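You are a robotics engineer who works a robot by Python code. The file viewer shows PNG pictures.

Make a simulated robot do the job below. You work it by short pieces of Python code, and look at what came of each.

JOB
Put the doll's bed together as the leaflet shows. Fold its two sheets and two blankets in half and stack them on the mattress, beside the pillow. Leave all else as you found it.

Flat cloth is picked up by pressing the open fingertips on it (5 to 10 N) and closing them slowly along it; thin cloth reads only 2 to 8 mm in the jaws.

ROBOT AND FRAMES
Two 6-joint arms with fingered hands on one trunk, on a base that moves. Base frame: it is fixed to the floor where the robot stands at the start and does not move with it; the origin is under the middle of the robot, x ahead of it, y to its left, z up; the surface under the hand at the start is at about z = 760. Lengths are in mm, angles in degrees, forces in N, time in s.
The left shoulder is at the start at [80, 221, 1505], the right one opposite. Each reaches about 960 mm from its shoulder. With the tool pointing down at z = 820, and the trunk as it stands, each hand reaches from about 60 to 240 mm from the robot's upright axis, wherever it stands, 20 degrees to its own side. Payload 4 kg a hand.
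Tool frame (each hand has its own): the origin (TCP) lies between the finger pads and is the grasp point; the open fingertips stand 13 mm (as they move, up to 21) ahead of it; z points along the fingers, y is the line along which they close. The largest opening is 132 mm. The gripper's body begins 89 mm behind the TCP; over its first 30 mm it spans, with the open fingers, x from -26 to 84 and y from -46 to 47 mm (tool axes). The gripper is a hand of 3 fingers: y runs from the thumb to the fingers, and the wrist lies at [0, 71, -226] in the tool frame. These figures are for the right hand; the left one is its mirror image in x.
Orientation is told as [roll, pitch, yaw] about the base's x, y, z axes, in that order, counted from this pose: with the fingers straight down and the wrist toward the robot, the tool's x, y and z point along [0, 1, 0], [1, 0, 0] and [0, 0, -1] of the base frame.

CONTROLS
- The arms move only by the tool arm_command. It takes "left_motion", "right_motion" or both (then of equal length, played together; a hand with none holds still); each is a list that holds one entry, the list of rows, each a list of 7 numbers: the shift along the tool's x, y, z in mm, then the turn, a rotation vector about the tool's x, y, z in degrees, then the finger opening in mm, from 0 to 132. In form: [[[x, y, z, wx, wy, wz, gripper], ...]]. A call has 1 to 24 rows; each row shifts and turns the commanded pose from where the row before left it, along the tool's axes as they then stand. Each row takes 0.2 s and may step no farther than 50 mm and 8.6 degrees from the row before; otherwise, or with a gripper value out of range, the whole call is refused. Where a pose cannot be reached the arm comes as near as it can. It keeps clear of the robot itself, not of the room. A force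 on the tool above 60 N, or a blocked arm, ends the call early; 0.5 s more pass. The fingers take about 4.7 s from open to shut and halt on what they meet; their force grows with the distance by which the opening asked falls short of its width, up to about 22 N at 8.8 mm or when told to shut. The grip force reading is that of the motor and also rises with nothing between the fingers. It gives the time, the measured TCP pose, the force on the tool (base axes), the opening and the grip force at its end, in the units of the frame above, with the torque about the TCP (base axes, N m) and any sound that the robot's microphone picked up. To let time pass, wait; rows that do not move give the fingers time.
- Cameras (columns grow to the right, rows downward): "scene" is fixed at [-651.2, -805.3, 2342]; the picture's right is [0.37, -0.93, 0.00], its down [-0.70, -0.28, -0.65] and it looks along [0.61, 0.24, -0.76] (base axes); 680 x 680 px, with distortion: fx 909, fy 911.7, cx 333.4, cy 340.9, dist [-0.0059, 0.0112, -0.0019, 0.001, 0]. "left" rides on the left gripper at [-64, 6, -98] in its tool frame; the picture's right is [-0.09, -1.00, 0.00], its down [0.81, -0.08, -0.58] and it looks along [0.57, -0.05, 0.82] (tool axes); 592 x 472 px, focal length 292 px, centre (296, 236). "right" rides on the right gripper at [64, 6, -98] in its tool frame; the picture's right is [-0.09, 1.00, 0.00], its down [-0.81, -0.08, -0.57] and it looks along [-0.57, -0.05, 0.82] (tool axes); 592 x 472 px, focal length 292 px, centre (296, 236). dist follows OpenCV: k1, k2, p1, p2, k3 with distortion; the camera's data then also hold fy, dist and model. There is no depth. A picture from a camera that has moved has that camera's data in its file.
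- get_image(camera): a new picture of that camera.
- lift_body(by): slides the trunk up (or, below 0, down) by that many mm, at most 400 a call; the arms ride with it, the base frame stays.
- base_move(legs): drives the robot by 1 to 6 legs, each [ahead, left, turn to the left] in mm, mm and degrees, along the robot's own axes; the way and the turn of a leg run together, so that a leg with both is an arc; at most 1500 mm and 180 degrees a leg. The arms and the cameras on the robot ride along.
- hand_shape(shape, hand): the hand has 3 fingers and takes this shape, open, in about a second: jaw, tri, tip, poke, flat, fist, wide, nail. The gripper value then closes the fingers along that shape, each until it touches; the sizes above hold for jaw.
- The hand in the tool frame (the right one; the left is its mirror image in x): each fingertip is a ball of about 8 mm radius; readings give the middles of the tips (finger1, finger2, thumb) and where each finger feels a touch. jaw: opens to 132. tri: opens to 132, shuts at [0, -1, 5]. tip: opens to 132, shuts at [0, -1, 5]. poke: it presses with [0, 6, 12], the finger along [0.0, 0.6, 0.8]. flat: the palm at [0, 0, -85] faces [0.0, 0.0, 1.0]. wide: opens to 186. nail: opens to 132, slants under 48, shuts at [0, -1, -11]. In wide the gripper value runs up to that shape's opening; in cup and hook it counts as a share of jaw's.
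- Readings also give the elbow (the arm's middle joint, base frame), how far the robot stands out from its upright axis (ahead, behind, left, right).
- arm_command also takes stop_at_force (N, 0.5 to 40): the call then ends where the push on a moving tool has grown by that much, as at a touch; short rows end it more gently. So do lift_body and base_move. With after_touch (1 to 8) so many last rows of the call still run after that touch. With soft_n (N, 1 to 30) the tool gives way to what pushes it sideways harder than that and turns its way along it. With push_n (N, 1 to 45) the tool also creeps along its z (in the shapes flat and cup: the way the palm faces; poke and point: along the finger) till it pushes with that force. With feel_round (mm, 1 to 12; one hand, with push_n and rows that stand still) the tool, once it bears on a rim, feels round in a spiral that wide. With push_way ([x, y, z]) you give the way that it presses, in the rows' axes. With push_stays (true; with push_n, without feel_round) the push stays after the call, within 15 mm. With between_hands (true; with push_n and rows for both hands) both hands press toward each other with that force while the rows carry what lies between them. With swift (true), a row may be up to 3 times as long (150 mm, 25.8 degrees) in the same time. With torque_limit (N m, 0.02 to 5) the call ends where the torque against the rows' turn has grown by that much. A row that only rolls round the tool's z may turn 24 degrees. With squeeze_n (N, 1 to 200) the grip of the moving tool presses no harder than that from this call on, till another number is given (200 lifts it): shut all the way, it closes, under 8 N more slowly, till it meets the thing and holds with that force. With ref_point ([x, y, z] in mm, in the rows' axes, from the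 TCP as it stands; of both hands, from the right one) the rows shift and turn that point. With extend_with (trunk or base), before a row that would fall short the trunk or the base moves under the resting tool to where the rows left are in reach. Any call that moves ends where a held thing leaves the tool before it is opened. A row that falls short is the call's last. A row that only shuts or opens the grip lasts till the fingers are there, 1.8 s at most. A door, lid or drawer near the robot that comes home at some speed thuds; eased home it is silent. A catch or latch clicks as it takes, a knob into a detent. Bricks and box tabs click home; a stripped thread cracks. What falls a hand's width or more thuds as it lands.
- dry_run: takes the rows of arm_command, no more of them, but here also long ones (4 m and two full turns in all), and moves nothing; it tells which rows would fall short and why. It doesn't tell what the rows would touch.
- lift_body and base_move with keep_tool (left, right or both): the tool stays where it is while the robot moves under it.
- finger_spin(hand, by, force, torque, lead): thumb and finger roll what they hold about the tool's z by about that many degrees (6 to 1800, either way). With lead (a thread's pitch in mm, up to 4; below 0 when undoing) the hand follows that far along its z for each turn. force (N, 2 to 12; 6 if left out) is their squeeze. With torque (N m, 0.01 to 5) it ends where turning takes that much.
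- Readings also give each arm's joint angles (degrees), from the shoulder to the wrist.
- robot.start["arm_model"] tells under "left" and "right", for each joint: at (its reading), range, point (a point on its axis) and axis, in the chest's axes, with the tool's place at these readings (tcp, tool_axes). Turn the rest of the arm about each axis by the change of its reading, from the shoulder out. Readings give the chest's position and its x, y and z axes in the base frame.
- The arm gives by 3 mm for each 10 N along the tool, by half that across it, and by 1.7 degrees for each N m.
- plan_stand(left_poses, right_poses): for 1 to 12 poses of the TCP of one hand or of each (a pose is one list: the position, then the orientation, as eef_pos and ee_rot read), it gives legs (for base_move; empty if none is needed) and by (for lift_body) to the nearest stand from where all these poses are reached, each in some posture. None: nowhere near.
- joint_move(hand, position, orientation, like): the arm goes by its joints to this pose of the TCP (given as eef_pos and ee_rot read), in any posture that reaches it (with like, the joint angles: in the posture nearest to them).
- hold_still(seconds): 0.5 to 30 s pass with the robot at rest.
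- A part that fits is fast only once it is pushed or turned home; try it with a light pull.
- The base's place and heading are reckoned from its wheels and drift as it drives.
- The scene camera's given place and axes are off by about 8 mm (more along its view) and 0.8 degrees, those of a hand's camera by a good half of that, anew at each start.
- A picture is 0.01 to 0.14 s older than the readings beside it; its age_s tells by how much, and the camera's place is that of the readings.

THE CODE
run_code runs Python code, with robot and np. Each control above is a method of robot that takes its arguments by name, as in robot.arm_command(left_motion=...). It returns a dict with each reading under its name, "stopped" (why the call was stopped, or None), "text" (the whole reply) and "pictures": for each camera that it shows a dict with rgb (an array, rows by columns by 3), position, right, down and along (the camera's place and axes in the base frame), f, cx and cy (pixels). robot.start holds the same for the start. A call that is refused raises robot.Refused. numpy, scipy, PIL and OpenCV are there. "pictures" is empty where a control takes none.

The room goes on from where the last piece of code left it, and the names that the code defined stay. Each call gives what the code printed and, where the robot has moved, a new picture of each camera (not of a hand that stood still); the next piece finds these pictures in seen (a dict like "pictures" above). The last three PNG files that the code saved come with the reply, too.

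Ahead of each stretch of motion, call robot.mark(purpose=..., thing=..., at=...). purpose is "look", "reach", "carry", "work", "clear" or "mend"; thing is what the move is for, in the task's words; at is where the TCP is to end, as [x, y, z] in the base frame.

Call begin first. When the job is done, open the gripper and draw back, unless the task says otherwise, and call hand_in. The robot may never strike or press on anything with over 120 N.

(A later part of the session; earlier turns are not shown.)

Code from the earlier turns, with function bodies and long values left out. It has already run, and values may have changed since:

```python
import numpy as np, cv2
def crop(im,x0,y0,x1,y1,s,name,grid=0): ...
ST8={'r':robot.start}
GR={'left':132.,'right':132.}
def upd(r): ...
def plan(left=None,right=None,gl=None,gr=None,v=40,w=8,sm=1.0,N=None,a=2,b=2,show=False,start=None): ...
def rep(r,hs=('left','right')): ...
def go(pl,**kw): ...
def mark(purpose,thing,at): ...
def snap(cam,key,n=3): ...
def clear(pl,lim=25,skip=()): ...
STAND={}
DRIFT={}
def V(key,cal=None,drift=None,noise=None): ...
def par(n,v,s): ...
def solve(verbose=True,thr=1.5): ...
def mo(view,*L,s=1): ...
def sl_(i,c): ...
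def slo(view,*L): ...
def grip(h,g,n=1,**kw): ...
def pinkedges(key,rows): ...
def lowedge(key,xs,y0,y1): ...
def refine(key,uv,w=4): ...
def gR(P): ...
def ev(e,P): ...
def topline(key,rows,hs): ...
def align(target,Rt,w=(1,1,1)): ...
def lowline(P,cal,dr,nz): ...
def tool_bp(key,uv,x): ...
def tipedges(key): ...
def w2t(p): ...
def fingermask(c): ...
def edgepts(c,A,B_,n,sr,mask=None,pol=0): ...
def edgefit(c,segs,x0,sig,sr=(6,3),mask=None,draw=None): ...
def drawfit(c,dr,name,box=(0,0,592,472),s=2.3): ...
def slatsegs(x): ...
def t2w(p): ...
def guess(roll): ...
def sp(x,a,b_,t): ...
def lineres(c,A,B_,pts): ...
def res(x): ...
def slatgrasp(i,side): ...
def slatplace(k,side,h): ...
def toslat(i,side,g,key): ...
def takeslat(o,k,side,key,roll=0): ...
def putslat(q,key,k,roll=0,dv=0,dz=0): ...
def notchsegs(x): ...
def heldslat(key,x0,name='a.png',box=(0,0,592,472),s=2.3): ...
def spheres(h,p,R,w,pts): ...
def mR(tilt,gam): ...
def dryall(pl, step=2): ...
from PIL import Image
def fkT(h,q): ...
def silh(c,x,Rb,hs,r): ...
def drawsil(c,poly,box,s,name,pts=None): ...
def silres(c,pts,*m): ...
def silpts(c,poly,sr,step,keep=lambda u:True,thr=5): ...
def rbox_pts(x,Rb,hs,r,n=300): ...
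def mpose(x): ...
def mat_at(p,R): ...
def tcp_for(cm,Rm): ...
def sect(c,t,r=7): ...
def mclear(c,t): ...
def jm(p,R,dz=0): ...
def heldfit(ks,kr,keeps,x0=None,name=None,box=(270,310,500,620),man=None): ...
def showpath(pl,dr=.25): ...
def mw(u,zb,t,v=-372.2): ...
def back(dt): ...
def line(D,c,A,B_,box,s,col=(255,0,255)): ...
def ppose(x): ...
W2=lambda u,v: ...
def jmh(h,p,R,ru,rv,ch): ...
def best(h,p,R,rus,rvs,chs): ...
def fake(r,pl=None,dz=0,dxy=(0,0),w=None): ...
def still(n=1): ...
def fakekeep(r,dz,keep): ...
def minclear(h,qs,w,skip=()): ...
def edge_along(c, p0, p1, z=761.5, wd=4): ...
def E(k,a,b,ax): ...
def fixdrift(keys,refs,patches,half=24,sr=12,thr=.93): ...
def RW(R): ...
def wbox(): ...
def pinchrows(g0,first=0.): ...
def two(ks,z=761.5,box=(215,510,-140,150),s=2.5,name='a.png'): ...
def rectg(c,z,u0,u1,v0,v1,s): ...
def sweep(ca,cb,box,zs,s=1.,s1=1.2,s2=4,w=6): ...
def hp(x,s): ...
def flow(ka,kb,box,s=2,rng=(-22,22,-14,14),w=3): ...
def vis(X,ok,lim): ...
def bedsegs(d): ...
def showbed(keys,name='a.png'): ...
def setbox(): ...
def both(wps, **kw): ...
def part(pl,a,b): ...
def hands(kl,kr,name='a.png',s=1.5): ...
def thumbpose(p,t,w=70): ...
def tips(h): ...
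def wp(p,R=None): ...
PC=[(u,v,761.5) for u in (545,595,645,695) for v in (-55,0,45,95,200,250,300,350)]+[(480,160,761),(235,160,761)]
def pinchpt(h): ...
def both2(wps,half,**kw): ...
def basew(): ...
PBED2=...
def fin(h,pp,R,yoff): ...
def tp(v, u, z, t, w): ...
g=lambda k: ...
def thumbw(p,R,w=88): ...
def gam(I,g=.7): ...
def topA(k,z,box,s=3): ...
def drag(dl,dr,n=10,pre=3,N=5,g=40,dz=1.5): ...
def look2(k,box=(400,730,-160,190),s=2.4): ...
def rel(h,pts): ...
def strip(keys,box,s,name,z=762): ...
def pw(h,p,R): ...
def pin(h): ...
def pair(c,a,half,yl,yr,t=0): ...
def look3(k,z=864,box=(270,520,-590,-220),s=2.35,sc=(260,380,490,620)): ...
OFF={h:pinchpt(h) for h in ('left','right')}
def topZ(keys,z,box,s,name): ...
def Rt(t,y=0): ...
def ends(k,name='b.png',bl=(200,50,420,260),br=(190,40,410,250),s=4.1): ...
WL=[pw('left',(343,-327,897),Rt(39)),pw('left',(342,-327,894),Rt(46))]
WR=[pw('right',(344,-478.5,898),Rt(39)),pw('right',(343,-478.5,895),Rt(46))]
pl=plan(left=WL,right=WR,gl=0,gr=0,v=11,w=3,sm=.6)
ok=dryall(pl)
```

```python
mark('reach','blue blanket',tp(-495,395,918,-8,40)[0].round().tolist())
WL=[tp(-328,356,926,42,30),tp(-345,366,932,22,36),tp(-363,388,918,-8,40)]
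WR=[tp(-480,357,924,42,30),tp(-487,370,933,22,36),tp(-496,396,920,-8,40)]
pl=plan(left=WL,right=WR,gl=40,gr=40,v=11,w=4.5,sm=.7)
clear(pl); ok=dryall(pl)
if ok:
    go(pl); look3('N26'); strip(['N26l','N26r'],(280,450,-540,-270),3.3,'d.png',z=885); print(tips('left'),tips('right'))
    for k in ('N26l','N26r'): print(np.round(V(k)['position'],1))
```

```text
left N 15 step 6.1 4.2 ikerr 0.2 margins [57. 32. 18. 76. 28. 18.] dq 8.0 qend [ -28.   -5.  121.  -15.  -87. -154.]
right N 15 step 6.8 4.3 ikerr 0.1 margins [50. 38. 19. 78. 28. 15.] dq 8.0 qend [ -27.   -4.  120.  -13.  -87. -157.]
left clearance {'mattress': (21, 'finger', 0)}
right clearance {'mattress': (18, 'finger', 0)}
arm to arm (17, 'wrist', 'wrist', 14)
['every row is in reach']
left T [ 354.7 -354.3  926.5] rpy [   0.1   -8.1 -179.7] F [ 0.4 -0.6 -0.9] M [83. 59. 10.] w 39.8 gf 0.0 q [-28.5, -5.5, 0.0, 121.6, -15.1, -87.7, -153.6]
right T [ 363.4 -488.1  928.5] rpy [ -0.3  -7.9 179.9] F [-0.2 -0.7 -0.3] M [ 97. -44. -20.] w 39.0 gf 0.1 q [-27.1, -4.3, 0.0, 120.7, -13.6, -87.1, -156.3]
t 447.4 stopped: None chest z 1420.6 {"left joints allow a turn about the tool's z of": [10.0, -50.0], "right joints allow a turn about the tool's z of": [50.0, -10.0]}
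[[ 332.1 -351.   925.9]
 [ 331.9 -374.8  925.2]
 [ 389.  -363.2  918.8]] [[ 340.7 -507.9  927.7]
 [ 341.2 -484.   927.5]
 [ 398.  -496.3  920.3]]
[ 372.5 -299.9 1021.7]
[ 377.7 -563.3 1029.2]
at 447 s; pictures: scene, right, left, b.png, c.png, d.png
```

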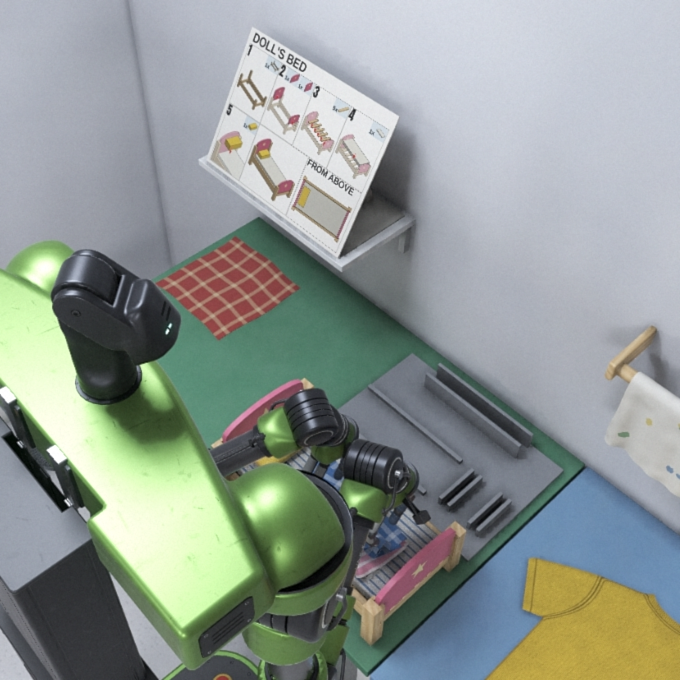

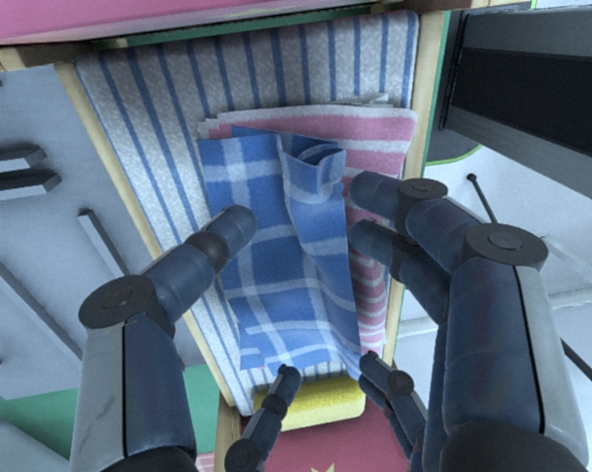

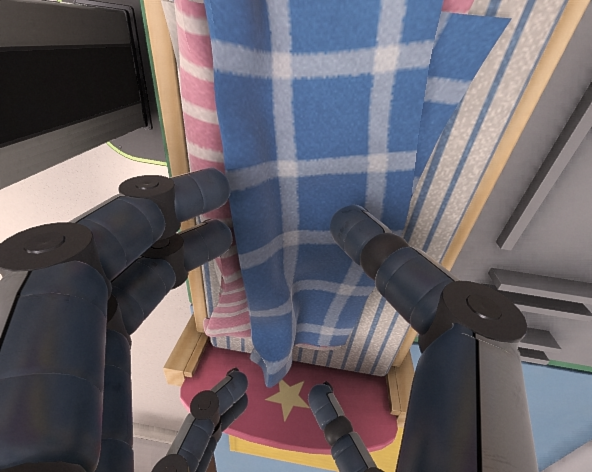

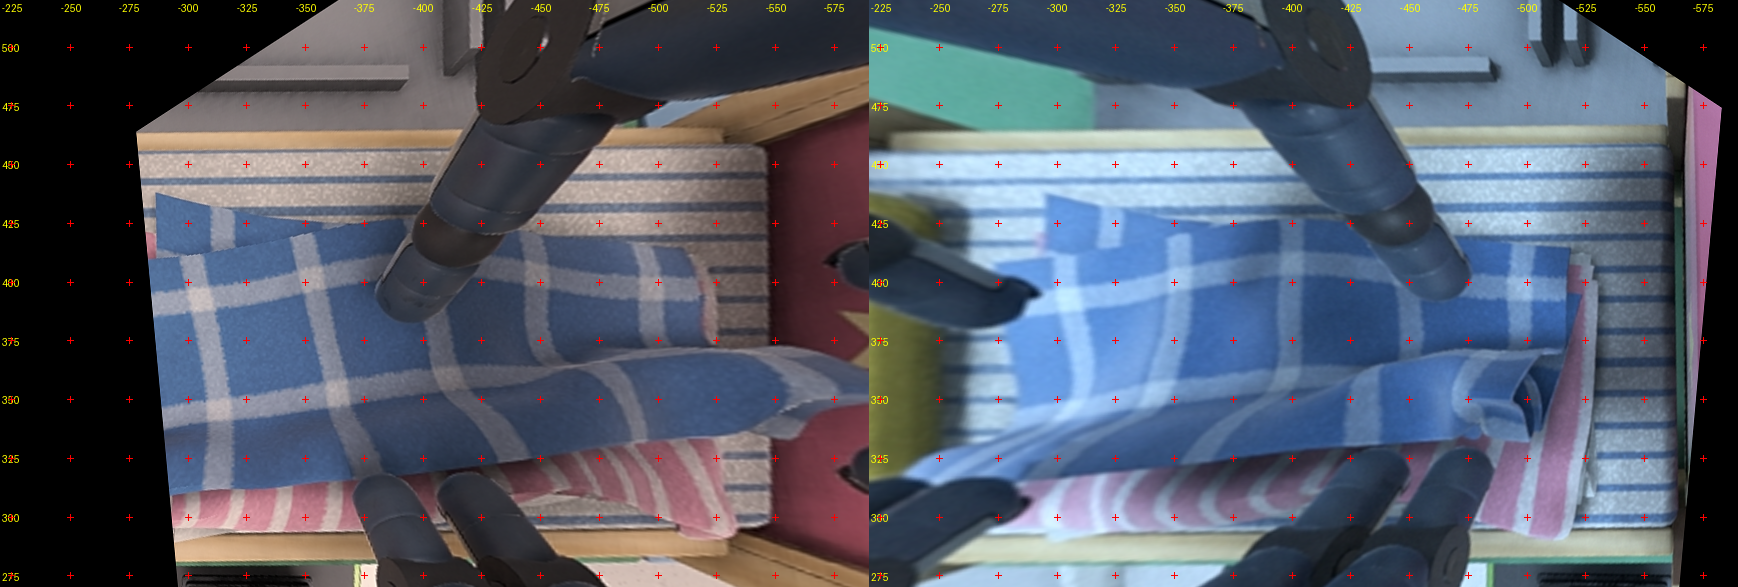

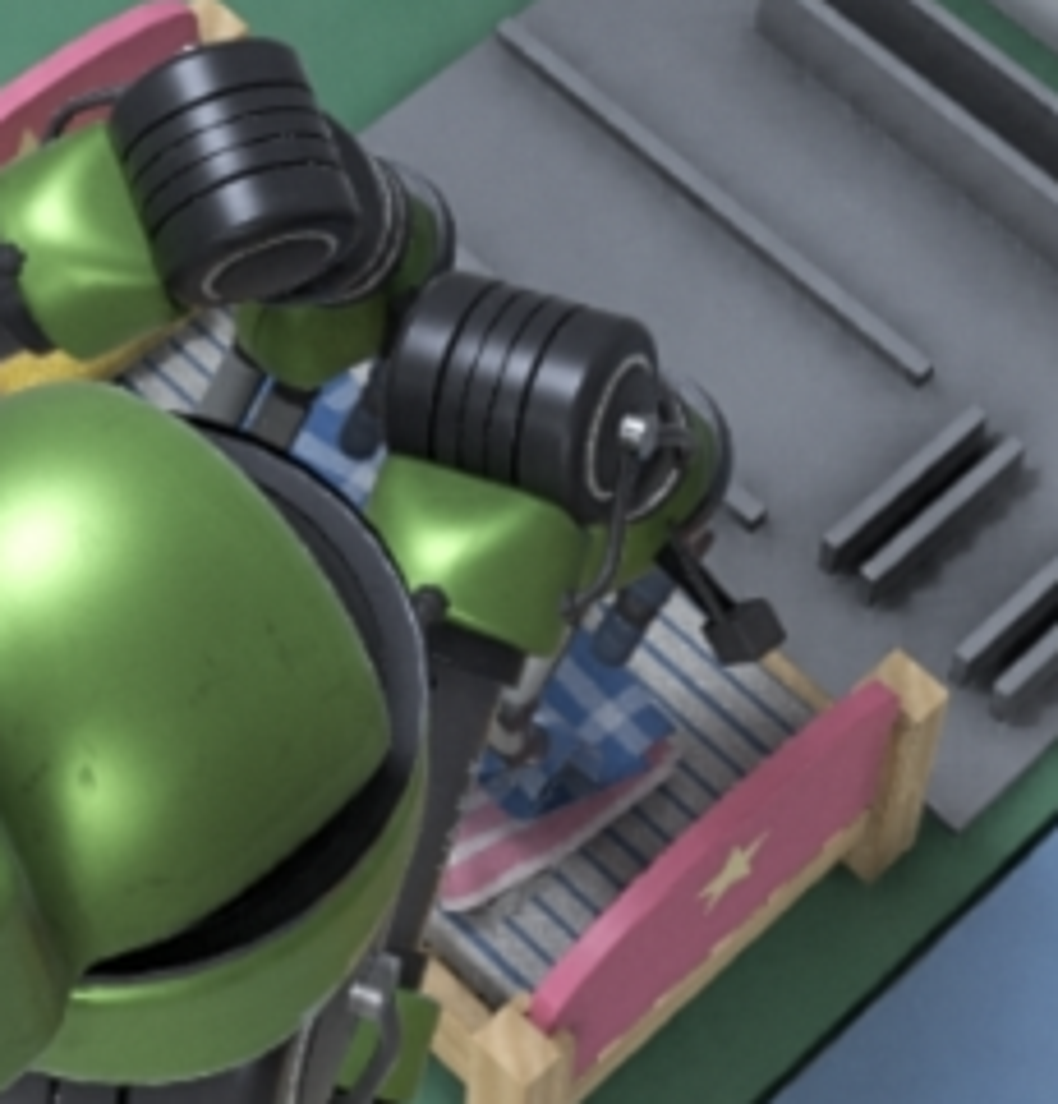

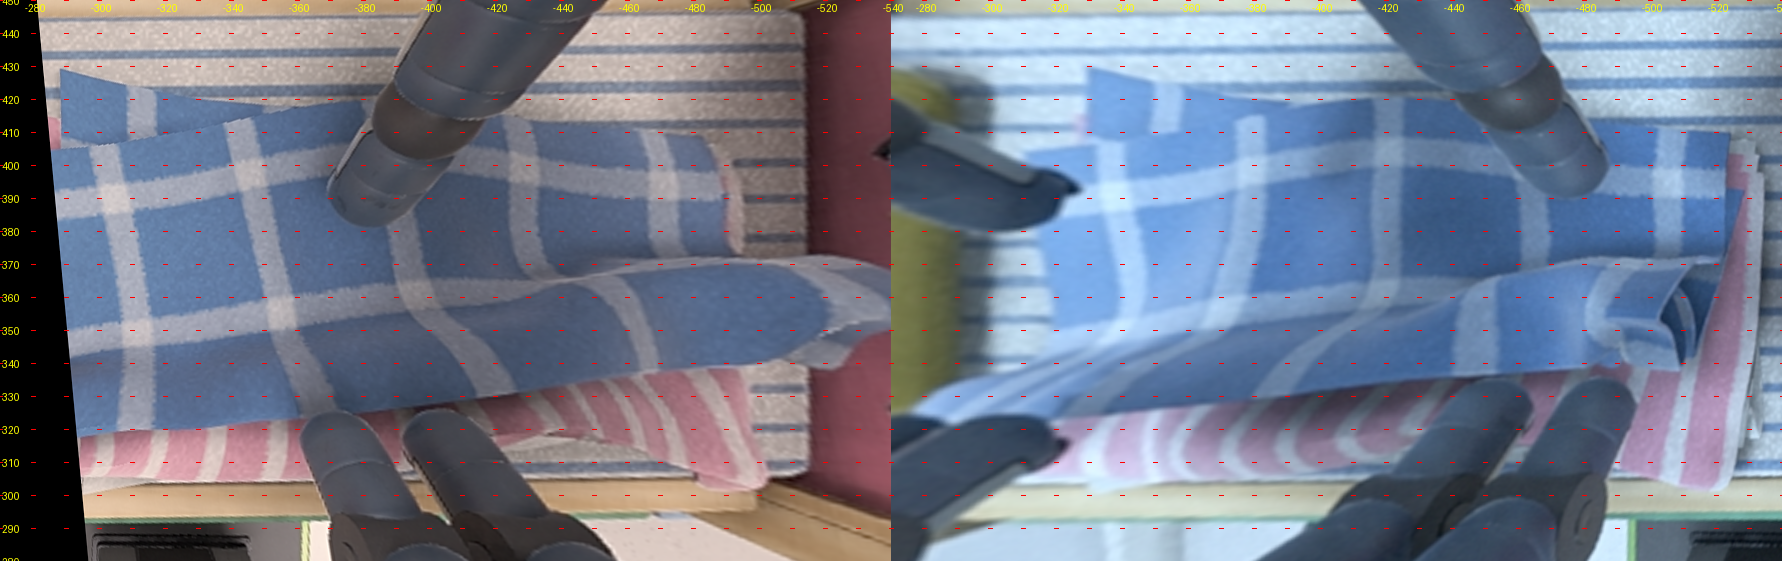

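```python
mark('work','blue blanket',tp(-493,312,892,-9,60)[0].round().tolist())
WR=[tp(-494,397,903,-9,60),tp(-493,388,891,-9,60),tp(-493,362,888,-9,60),tp(-494,335,888,-9,60),tp(-495,311,892,-9,60)]
WL=[tp(-345,388,930,-5,40),tp(-325,388,940,0,40)]
pl=plan(left=WL,right=WR,gl=40,gr=60,v=8,w=3,sm=.6)
for i,row in enumerate(pl['right']['rows']): row[6]=min(60,46+6*i)
clear(pl); ok=dryall(pl)
if ok:
    go(pl); look3('N27'); strip(['N27l','N27r'],(270,450,-540,-260),3.2,'d.png',z=880); print(tips('left'),tips('right'))
    for k in ('N27l','N27r'): print(np.round(V(k)['position'],1))
```

```text
left N 16 step 3.0 0.7 ikerr 0.0 margins [ 79.  54.  18. 148.  27.  15.] dq 1.0 qend [ -25.  -12.  129.  -16.  -81. -157.]
right N 16 step 7.9 0.4 ikerr 0.1 margins [ 71.  49.  19. 147.  28.  16.] dq 1.0 qend [ -36.  -17.  128.  -17.  -85. -147.]
left clearance {}
right clearance {'mattress': (24, 'finger', 8)}
arm to arm (20, 'wrist', 'wrist', 0)
['every row is in reach']
left T [ 353.8 -317.3  944.5] rpy [  0.1   0.1 179.8] F [ 0.7  0.1 -0.7] M [-32.  95. -10.] w 39.8 gf 0.0 q [-25.0, -12.2, 0.0, 129.6, -16.3, -80.6, -157.1]
right T [ 267.6 -486.9  902.7] rpy [  0.2  -9.  179.8] F [-0.1 -0.6 -0.5] M [124. -32. -20.] w 59.8 gf 0.1 q [-36.8, -17.5, 0.0, 128.2, -17.9, -85.0, -146.5]
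t 450.9 stopped: None chest z 1420.6 {"left joints allow a turn about the tool's z of": [10.0, -60.0], "right joints allow a turn about the tool's z of": [50.0, -20.0]}
[[ 331.7 -313.8  939.8]
 [ 331.3 -337.6  939.2]
 [ 388.9 -326.6  941. ]] [[ 235.3 -507.5  903.9]
 [ 234.7 -482.6  903.8]
 [ 310.8 -495.   892.4]]
[ 358.6 -263.1 1040.4]
[ 283.7 -561.2 1003.8]
at 451 s; pictures: scene, right, left, b.png, c.png, d.png
```

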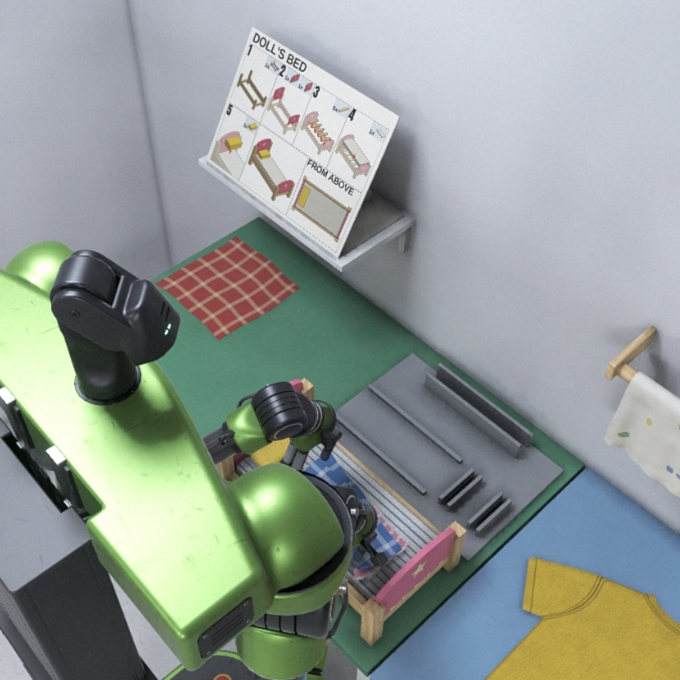

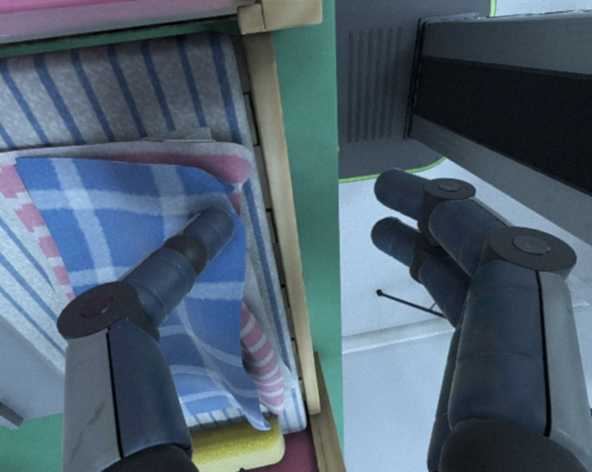

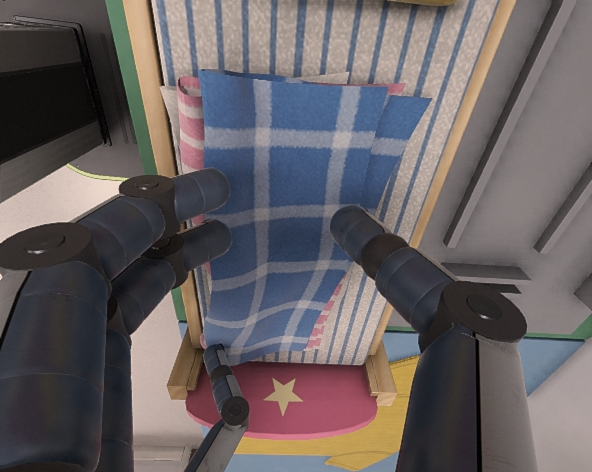

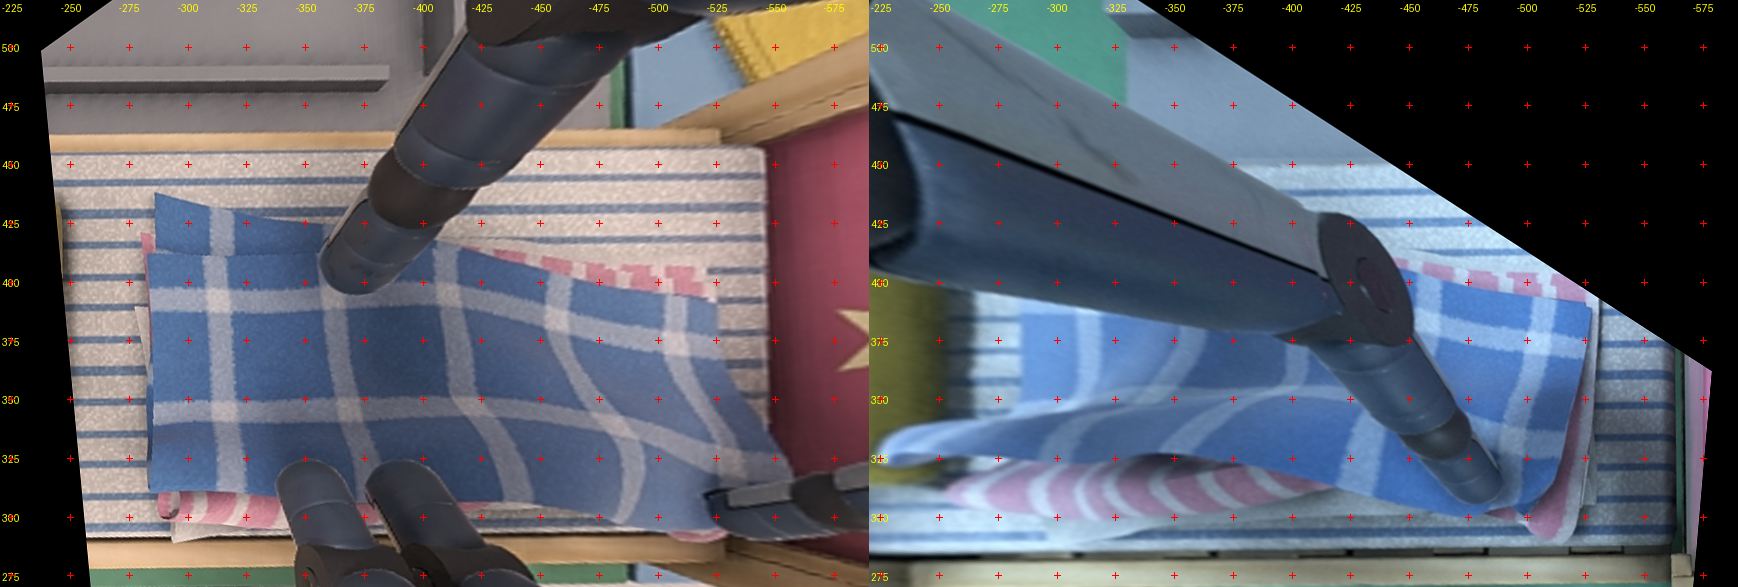

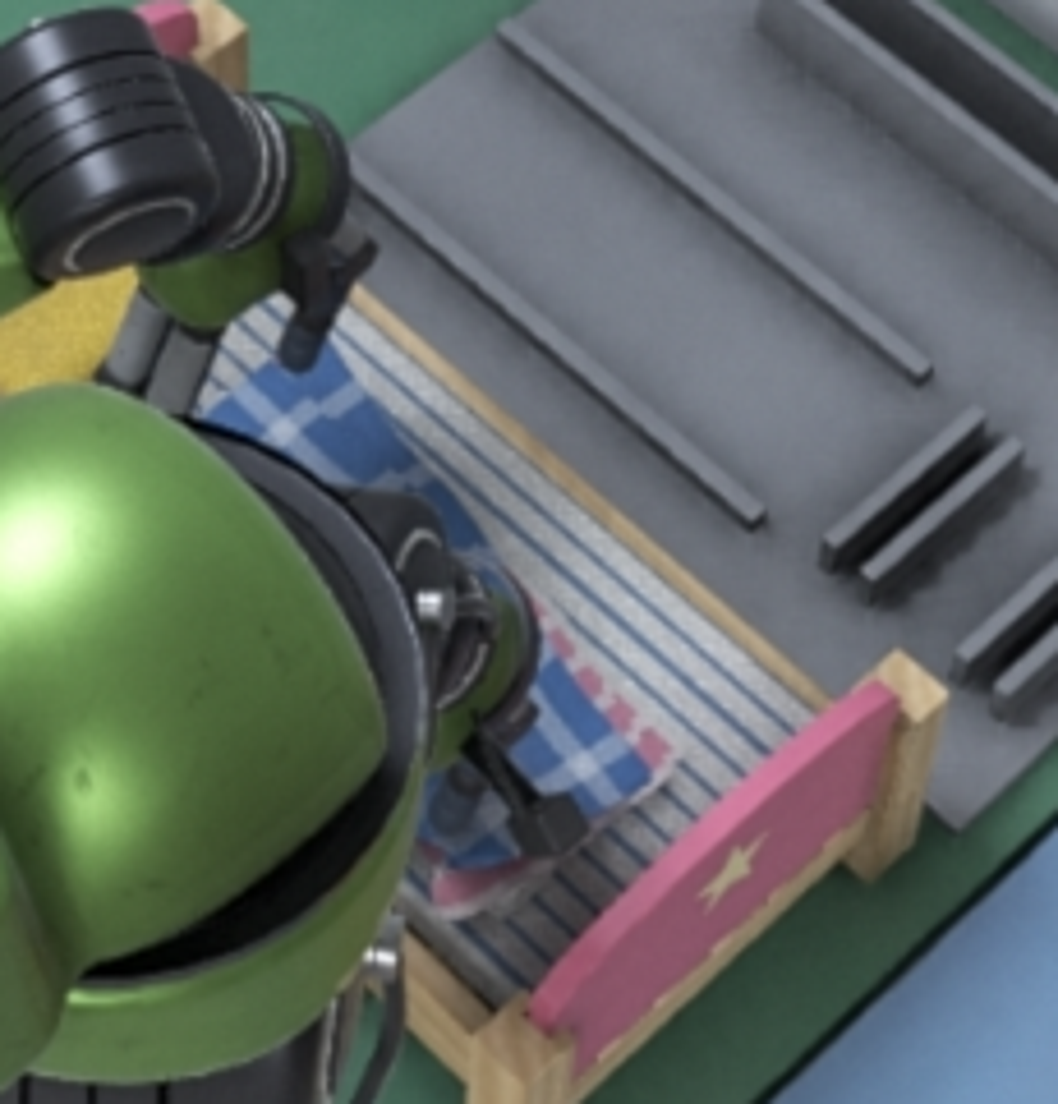

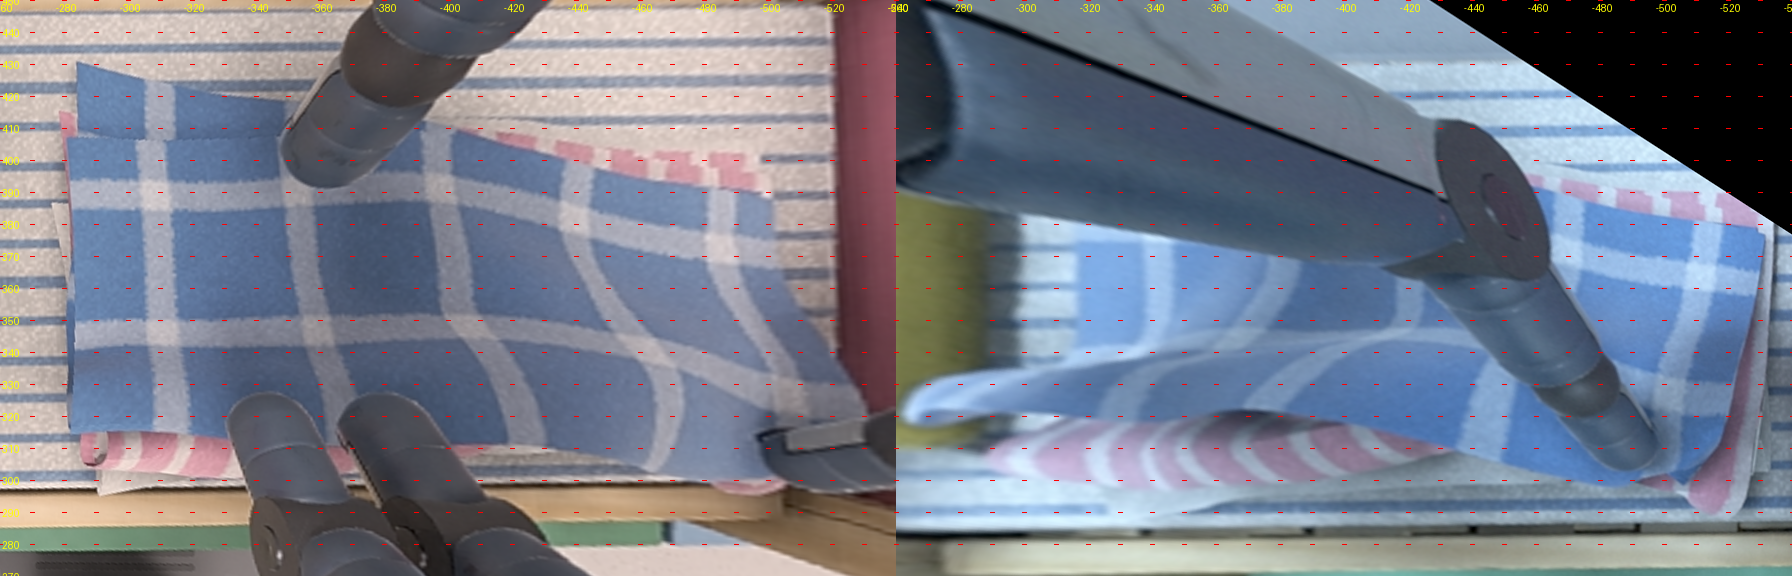

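```python
mark('clear','blue blanket',w2t(np.array([375,-500,975.])).round().tolist())
WR=[tp(-495,312,912,-9,60),tp(-497,345,955,-5,50),tp(-500,404,970,0,40)]
WL=[tp(-324,392,955,0,40),tp(-322,404,970,0,40)]
pl=plan(left=WL,right=WR,gl=39,gr=39,v=16,w=3,sm=.7)
clear(pl); ok=dryall(pl)
if ok:
    go(pl); look3('N28'); strip(['N28l','N28r'],(270,450,-540,-260),3.2,'d.png',z=880); print(tips('left'),tips('right'))
    ends('N28','c.png',bl=(130,40,400,300),br=(190,40,460,300),s=3.3)
    for k in ('N28l','N28r'): print(np.round(V(k)['position'],1))
```

```text
left N 11 step 3.9 0.1 ikerr 0.0 margins [ 82.  54.  16. 148.  29.  12.] dq 1.0 qend [ -23.   -8.  131.  -15.  -86. -160.]
right N 11 step 15.5 1.2 ikerr 0.3 margins [ 71.  49.  15. 146.  24.  15.] dq 2.0 qend [ -28.   -5.  128.  -17.  -87. -157.]
left clearance {}
right clearance {}
arm to arm (60, 'wrist', 'wrist', 6)
['every row is in reach']
left T [ 368.6 -313.2  974. ] rpy [  0.1   0.1 179.8] F [ 0.6  0.5 -0.5] M [-99.  98. -10.] w 39.0 gf 0.1 q [-23.1, -8.3, 0.0, 131.6, -15.0, -85.7, -160.3]
right T [ 369.1 -491.3  974.4] rpy [  -0.2   -0.1 -179.8] F [-0.2  0.2 -0.7] M [-30. -79. -20.] w 39.3 gf 0.1 q [-28.6, -5.4, 0.0, 128.8, -17.2, -87.0, -157.2]
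t 453.6 stopped: None chest z 1420.6 {"left joints allow a turn about the tool's z of": [10.0, -60.0], "right joints allow a turn about the tool's z of": [50.0, -10.0]}
[[ 347.9 -308.8  969.1]
 [ 347.7 -334.   969.7]
 [ 403.7 -322.4  970.5]] [[ 347.4 -512.3  969.7]
 [ 346.5 -486.9  968.1]
 [ 403.7 -499.8  969.8]]
[ 373.4 -258.9 1069.9]
[ 370.3 -566.2 1075.6]
at 454 s; pictures: scene, right, left, b.png, d.png, c.png
```

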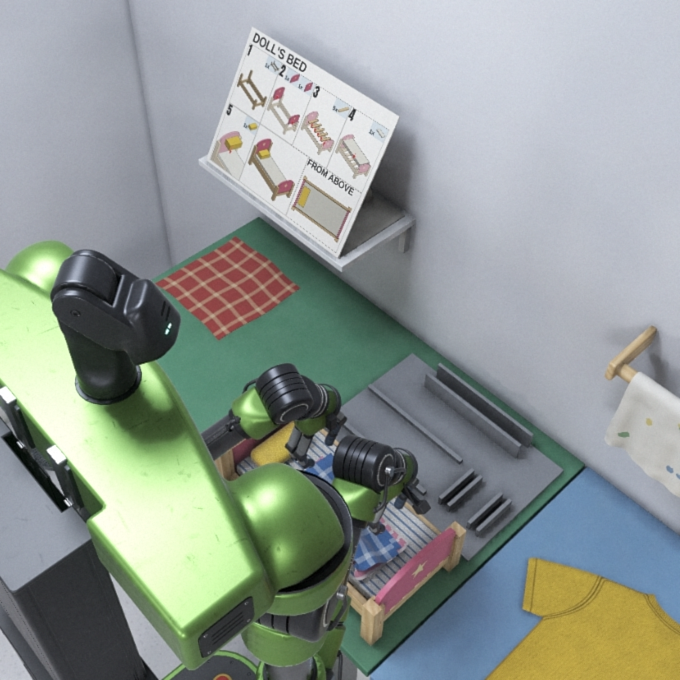

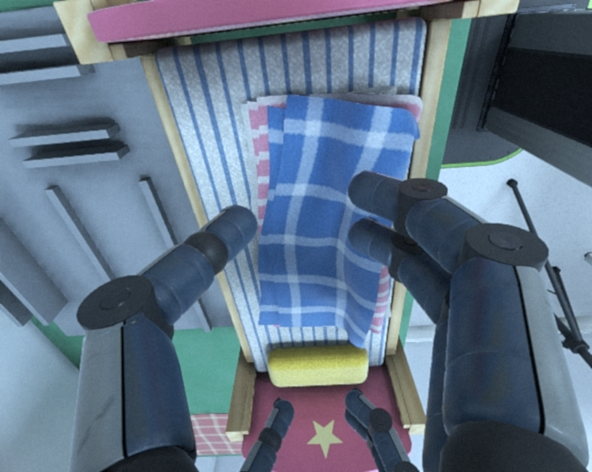

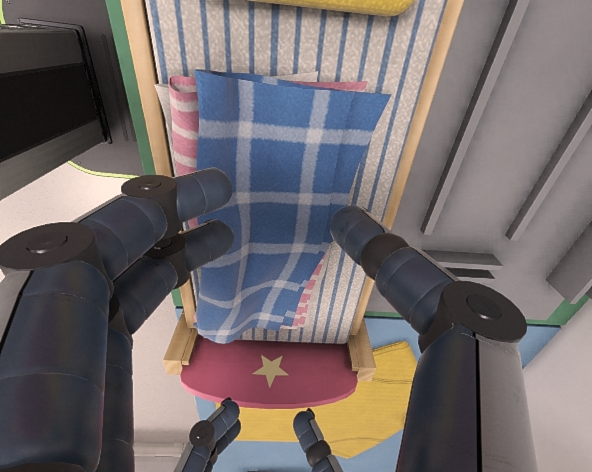

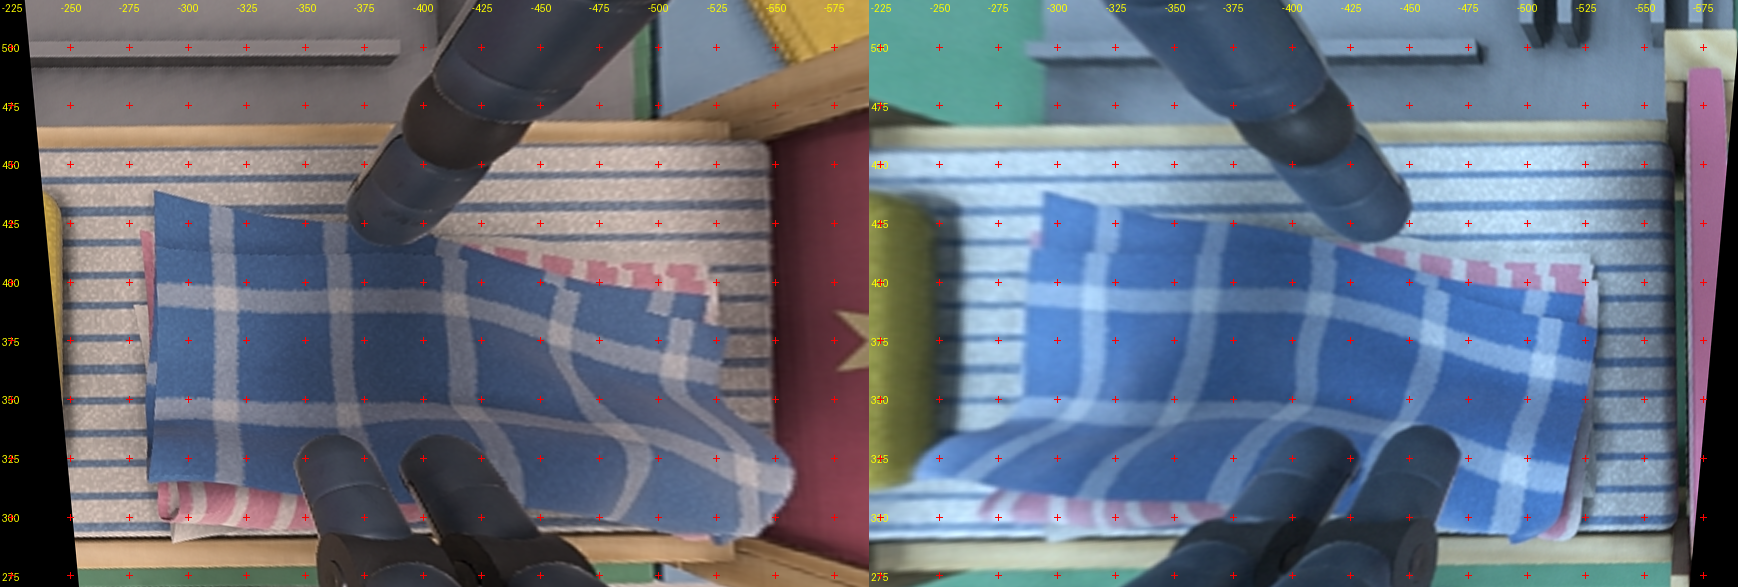

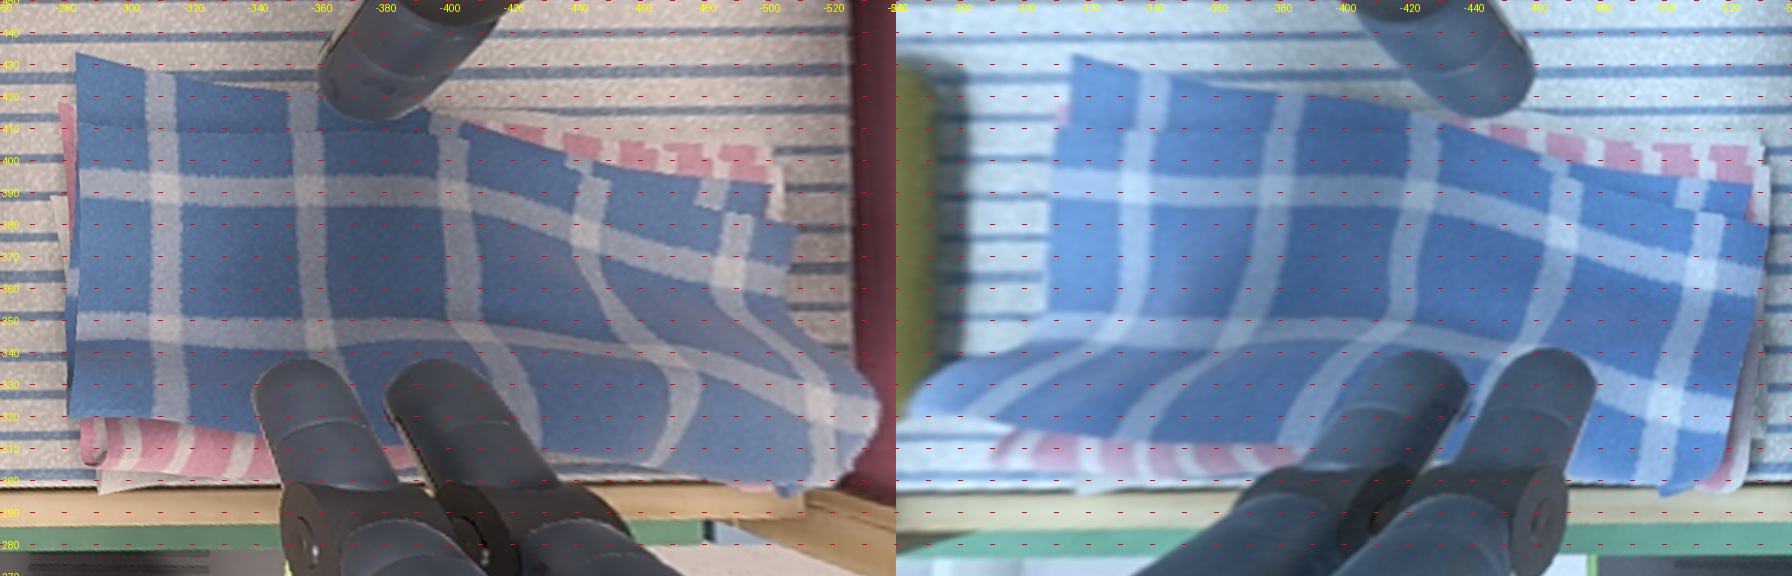

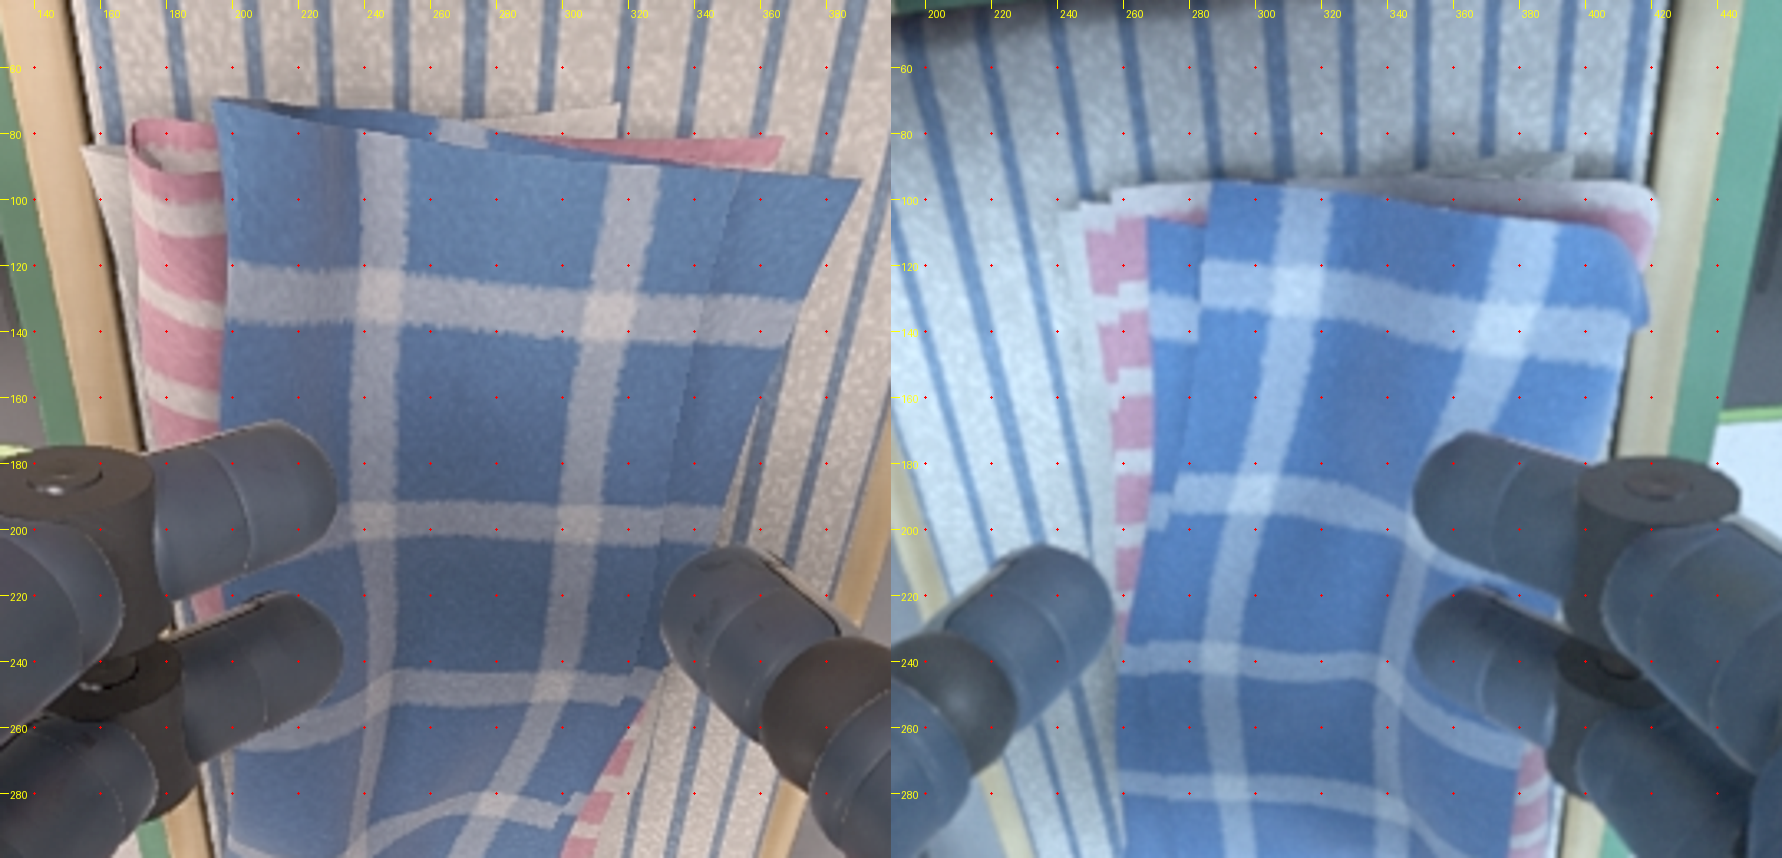

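```python
print(basew(),PC, PBED2)
print([k for k in STAND if STAND[k]==7][:80])
pl=plan(left=[wp((470,-290,972),Rt(0,2)),wp((580,-248,902),Rt(0,7))],right=[wp((470,-468,972),Rt(0,0)),wp((580,-428,902),Rt(0,0))],gl=39,gr=39,v=26,w=4,sm=.8); clear(pl); dryall(pl)
```

```text
(r, pl=None, dz=0, dxy=(0, 0), w=None)
[ -44.4 -423.3    0. ] [(545, -55, 761.5), (545, 0, 761.5), (545, 45, 761.5), (545, 95, 761.5), (545, 200, 761.5), (545, 250, 761.5), (545, 300, 761.5), (545, 350, 761.5), (595, -55, 761.5), (595, 0, 761.5), (595, 45, 761.5), (595, 95, 761.5), (595, 200, 761.5), (595, 250, 761.5), (595, 300, 761.5), (595, 350, 761.5), (645, -55, 761.5), (645, 0, 761.5), (645, 45, 761.5), (645, 95, 761.5), (645, 200, 761.5), (645, 250, 761.5), (645, 300, 761.5), (645, 350, 761.5), (695, -55, 761.5), (695, 0, 761.5), (695, 45, 761.5), (695, 95, 761.5), (695, 200, 761.5), (695, 250, 761.5), (695, 300, 761.5), (695, 350, 761.5), (480, 160, 761), (235, 160, 761)] [(477, -169, 929), (425, -238, 880), (320, -238, 880), (478, -575, 884), (470, -200, 839), (552, -215, 772), (660, -215, 772), (660, -430, 772), (545, -55, 761.5), (595, -55, 761.5), (645, -55, 761.5)]
['b0l', 'b0r', 'b0s', 'b1l', 'b1r', 'b2l', 'b2r', 'b3l', 'b3r', 'b4l', 'b4r', 'b4s', 'b5l', 'b5r', 'b6l', 'b6r', 'b7l', 'b7r', 'b7s', 'N0s', 'N0l', 'N0r', 'N1l', 'N1r', 'N2l', 'N2r', 'N3l', 'N3r', 'N4l', 'N4r', 'N5l', 'N5r', 'N5s', 'N6l', 'N6r', 'N7l', 'N7r', 'N8l', 'N8r', 'N8s', 'N9l', 'N9r', 'N10l', 'N10r', 'N10s', 'N11l', 'N11r', 'N12l', 'N12r', 'N13l', 'N13r', 'N14l', 'N14r', 'N14s', 'N15l', 'N15r', 'N15s']
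left N 12 step 23.8 0.9 ikerr 0.2 margins [ 85.  59.  17. 150.  29.   5.] dq 5.0 qend [  -6.   16.   90.   -9.  -67. -166.]
right N 12 step 23.7 0.1 ikerr 0.1 margins [ 79.  62.  20. 147.  28.  14.] dq 6.0 qend [ -25.   24.   78.  -17.  -66. -154.]
left clearance {}
right clearance {}
arm to arm (55, 'wrist', 'wrist', 11)
['every row is in reach']
at 454 s; pictures: scene
```

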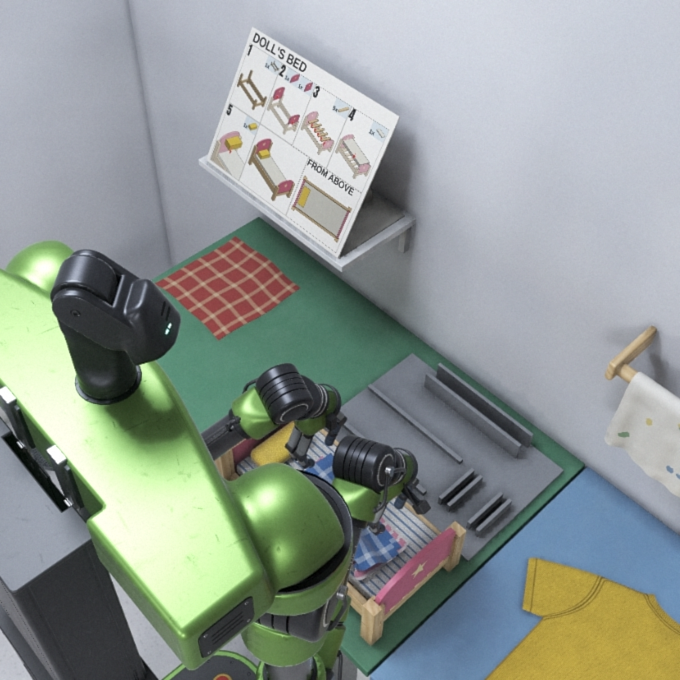

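```python
mark('reach','red blanket',w2t(np.array([580,190,902.])).round().tolist())
go(pl)
r=upd(robot.base_move(legs=[[-7,612,0]])); rep(r)
CUR=9; DRIFT[9]=np.array([6.0,-20.,0.])
for cam,k in (('left','R0l'),('right','R0r'),('scene','R0s')):
    snap(cam,k,3); STAND[k]=CUR
fixdrift(['R0l','R0r'],['S1','S0','sq1','k0l','k0r'],[p for p in PC if p[1]>=200 and p[0]>500],sr=14); setbox()
hands('R0l','R0r','a.png'); two(['R0l','R0r'],z=762,box=(480,790,120,450),s=2.5,name='b.png')
print(basew(),ST8['r']['robot x, y, heading'],tips('left'),tips('right'))
```

```text
left T [ 574.3 -238.4  903.4] rpy [   0.     0.  -172.7] F [ 0.5 -0.8  0. ] M [106.  81.  30.] w 39.0 gf 0.2 q [-5.6, 15.2, 0.0, 91.5, -9.5, -67.6, -165.9]
right T [ 574.5 -418.8  902.7] rpy [  -0.1   -0.2 -179.8] F [-0.2  0.1 -0.8] M [-21. -75. -10.] w 39.3 gf 0.1 q [-25.2, 23.1, 0.0, 79.8, -16.6, -66.3, -154.2]
t 456.4 stopped: None chest z 1420.6 {"left joints allow a turn about the tool's z of": [0.0, -100.0], "right joints allow a turn about the tool's z of": [330.0, -10.0]}
left T [576.4 369.3 903.3] rpy [  -0.2    0.  -172.8] F [ 0.2 -0.4  0. ] M [46. 43. 20.] w 39.0 gf 0.1 q [-5.6, 15.2, 0.0, 91.4, -9.6, -67.6, -165.8]
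right T [575.8 188.5 902.7] rpy [  -0.2   -0.1 -179.9] F [-0.2 -0.3 -1.3] M [ 42. -69. -20.] w 39.3 gf 0.1 q [-25.2, 23.0, 0.0, 80.0, -16.6, -66.3, -154.2]
t 460.1 stopped: None chest z 1420.6 {}
n 16 drift [6.7, -13.02, -0.12] resid [0.1, 0.4, 0.1, 0.0, 0.2, 0.3, 0.1, 0.3, 0.7, 0.3, 0.0, 0.3, 1.0, 0.3, 0.2, 0.3]
[-43.9 187.1   0. ] [35.1, 202.8, -25.3] [[556.6 365.2 898.5]
 [559.6 340.2 899. ]
 [613.7 358.7 899.7]] [[556.  162.5 898. ]
 [555.2 187.9 896.4]
 [612.4 174.8 898.1]]
at 460 s; pictures: scene, right, left, a.png, b.png
```

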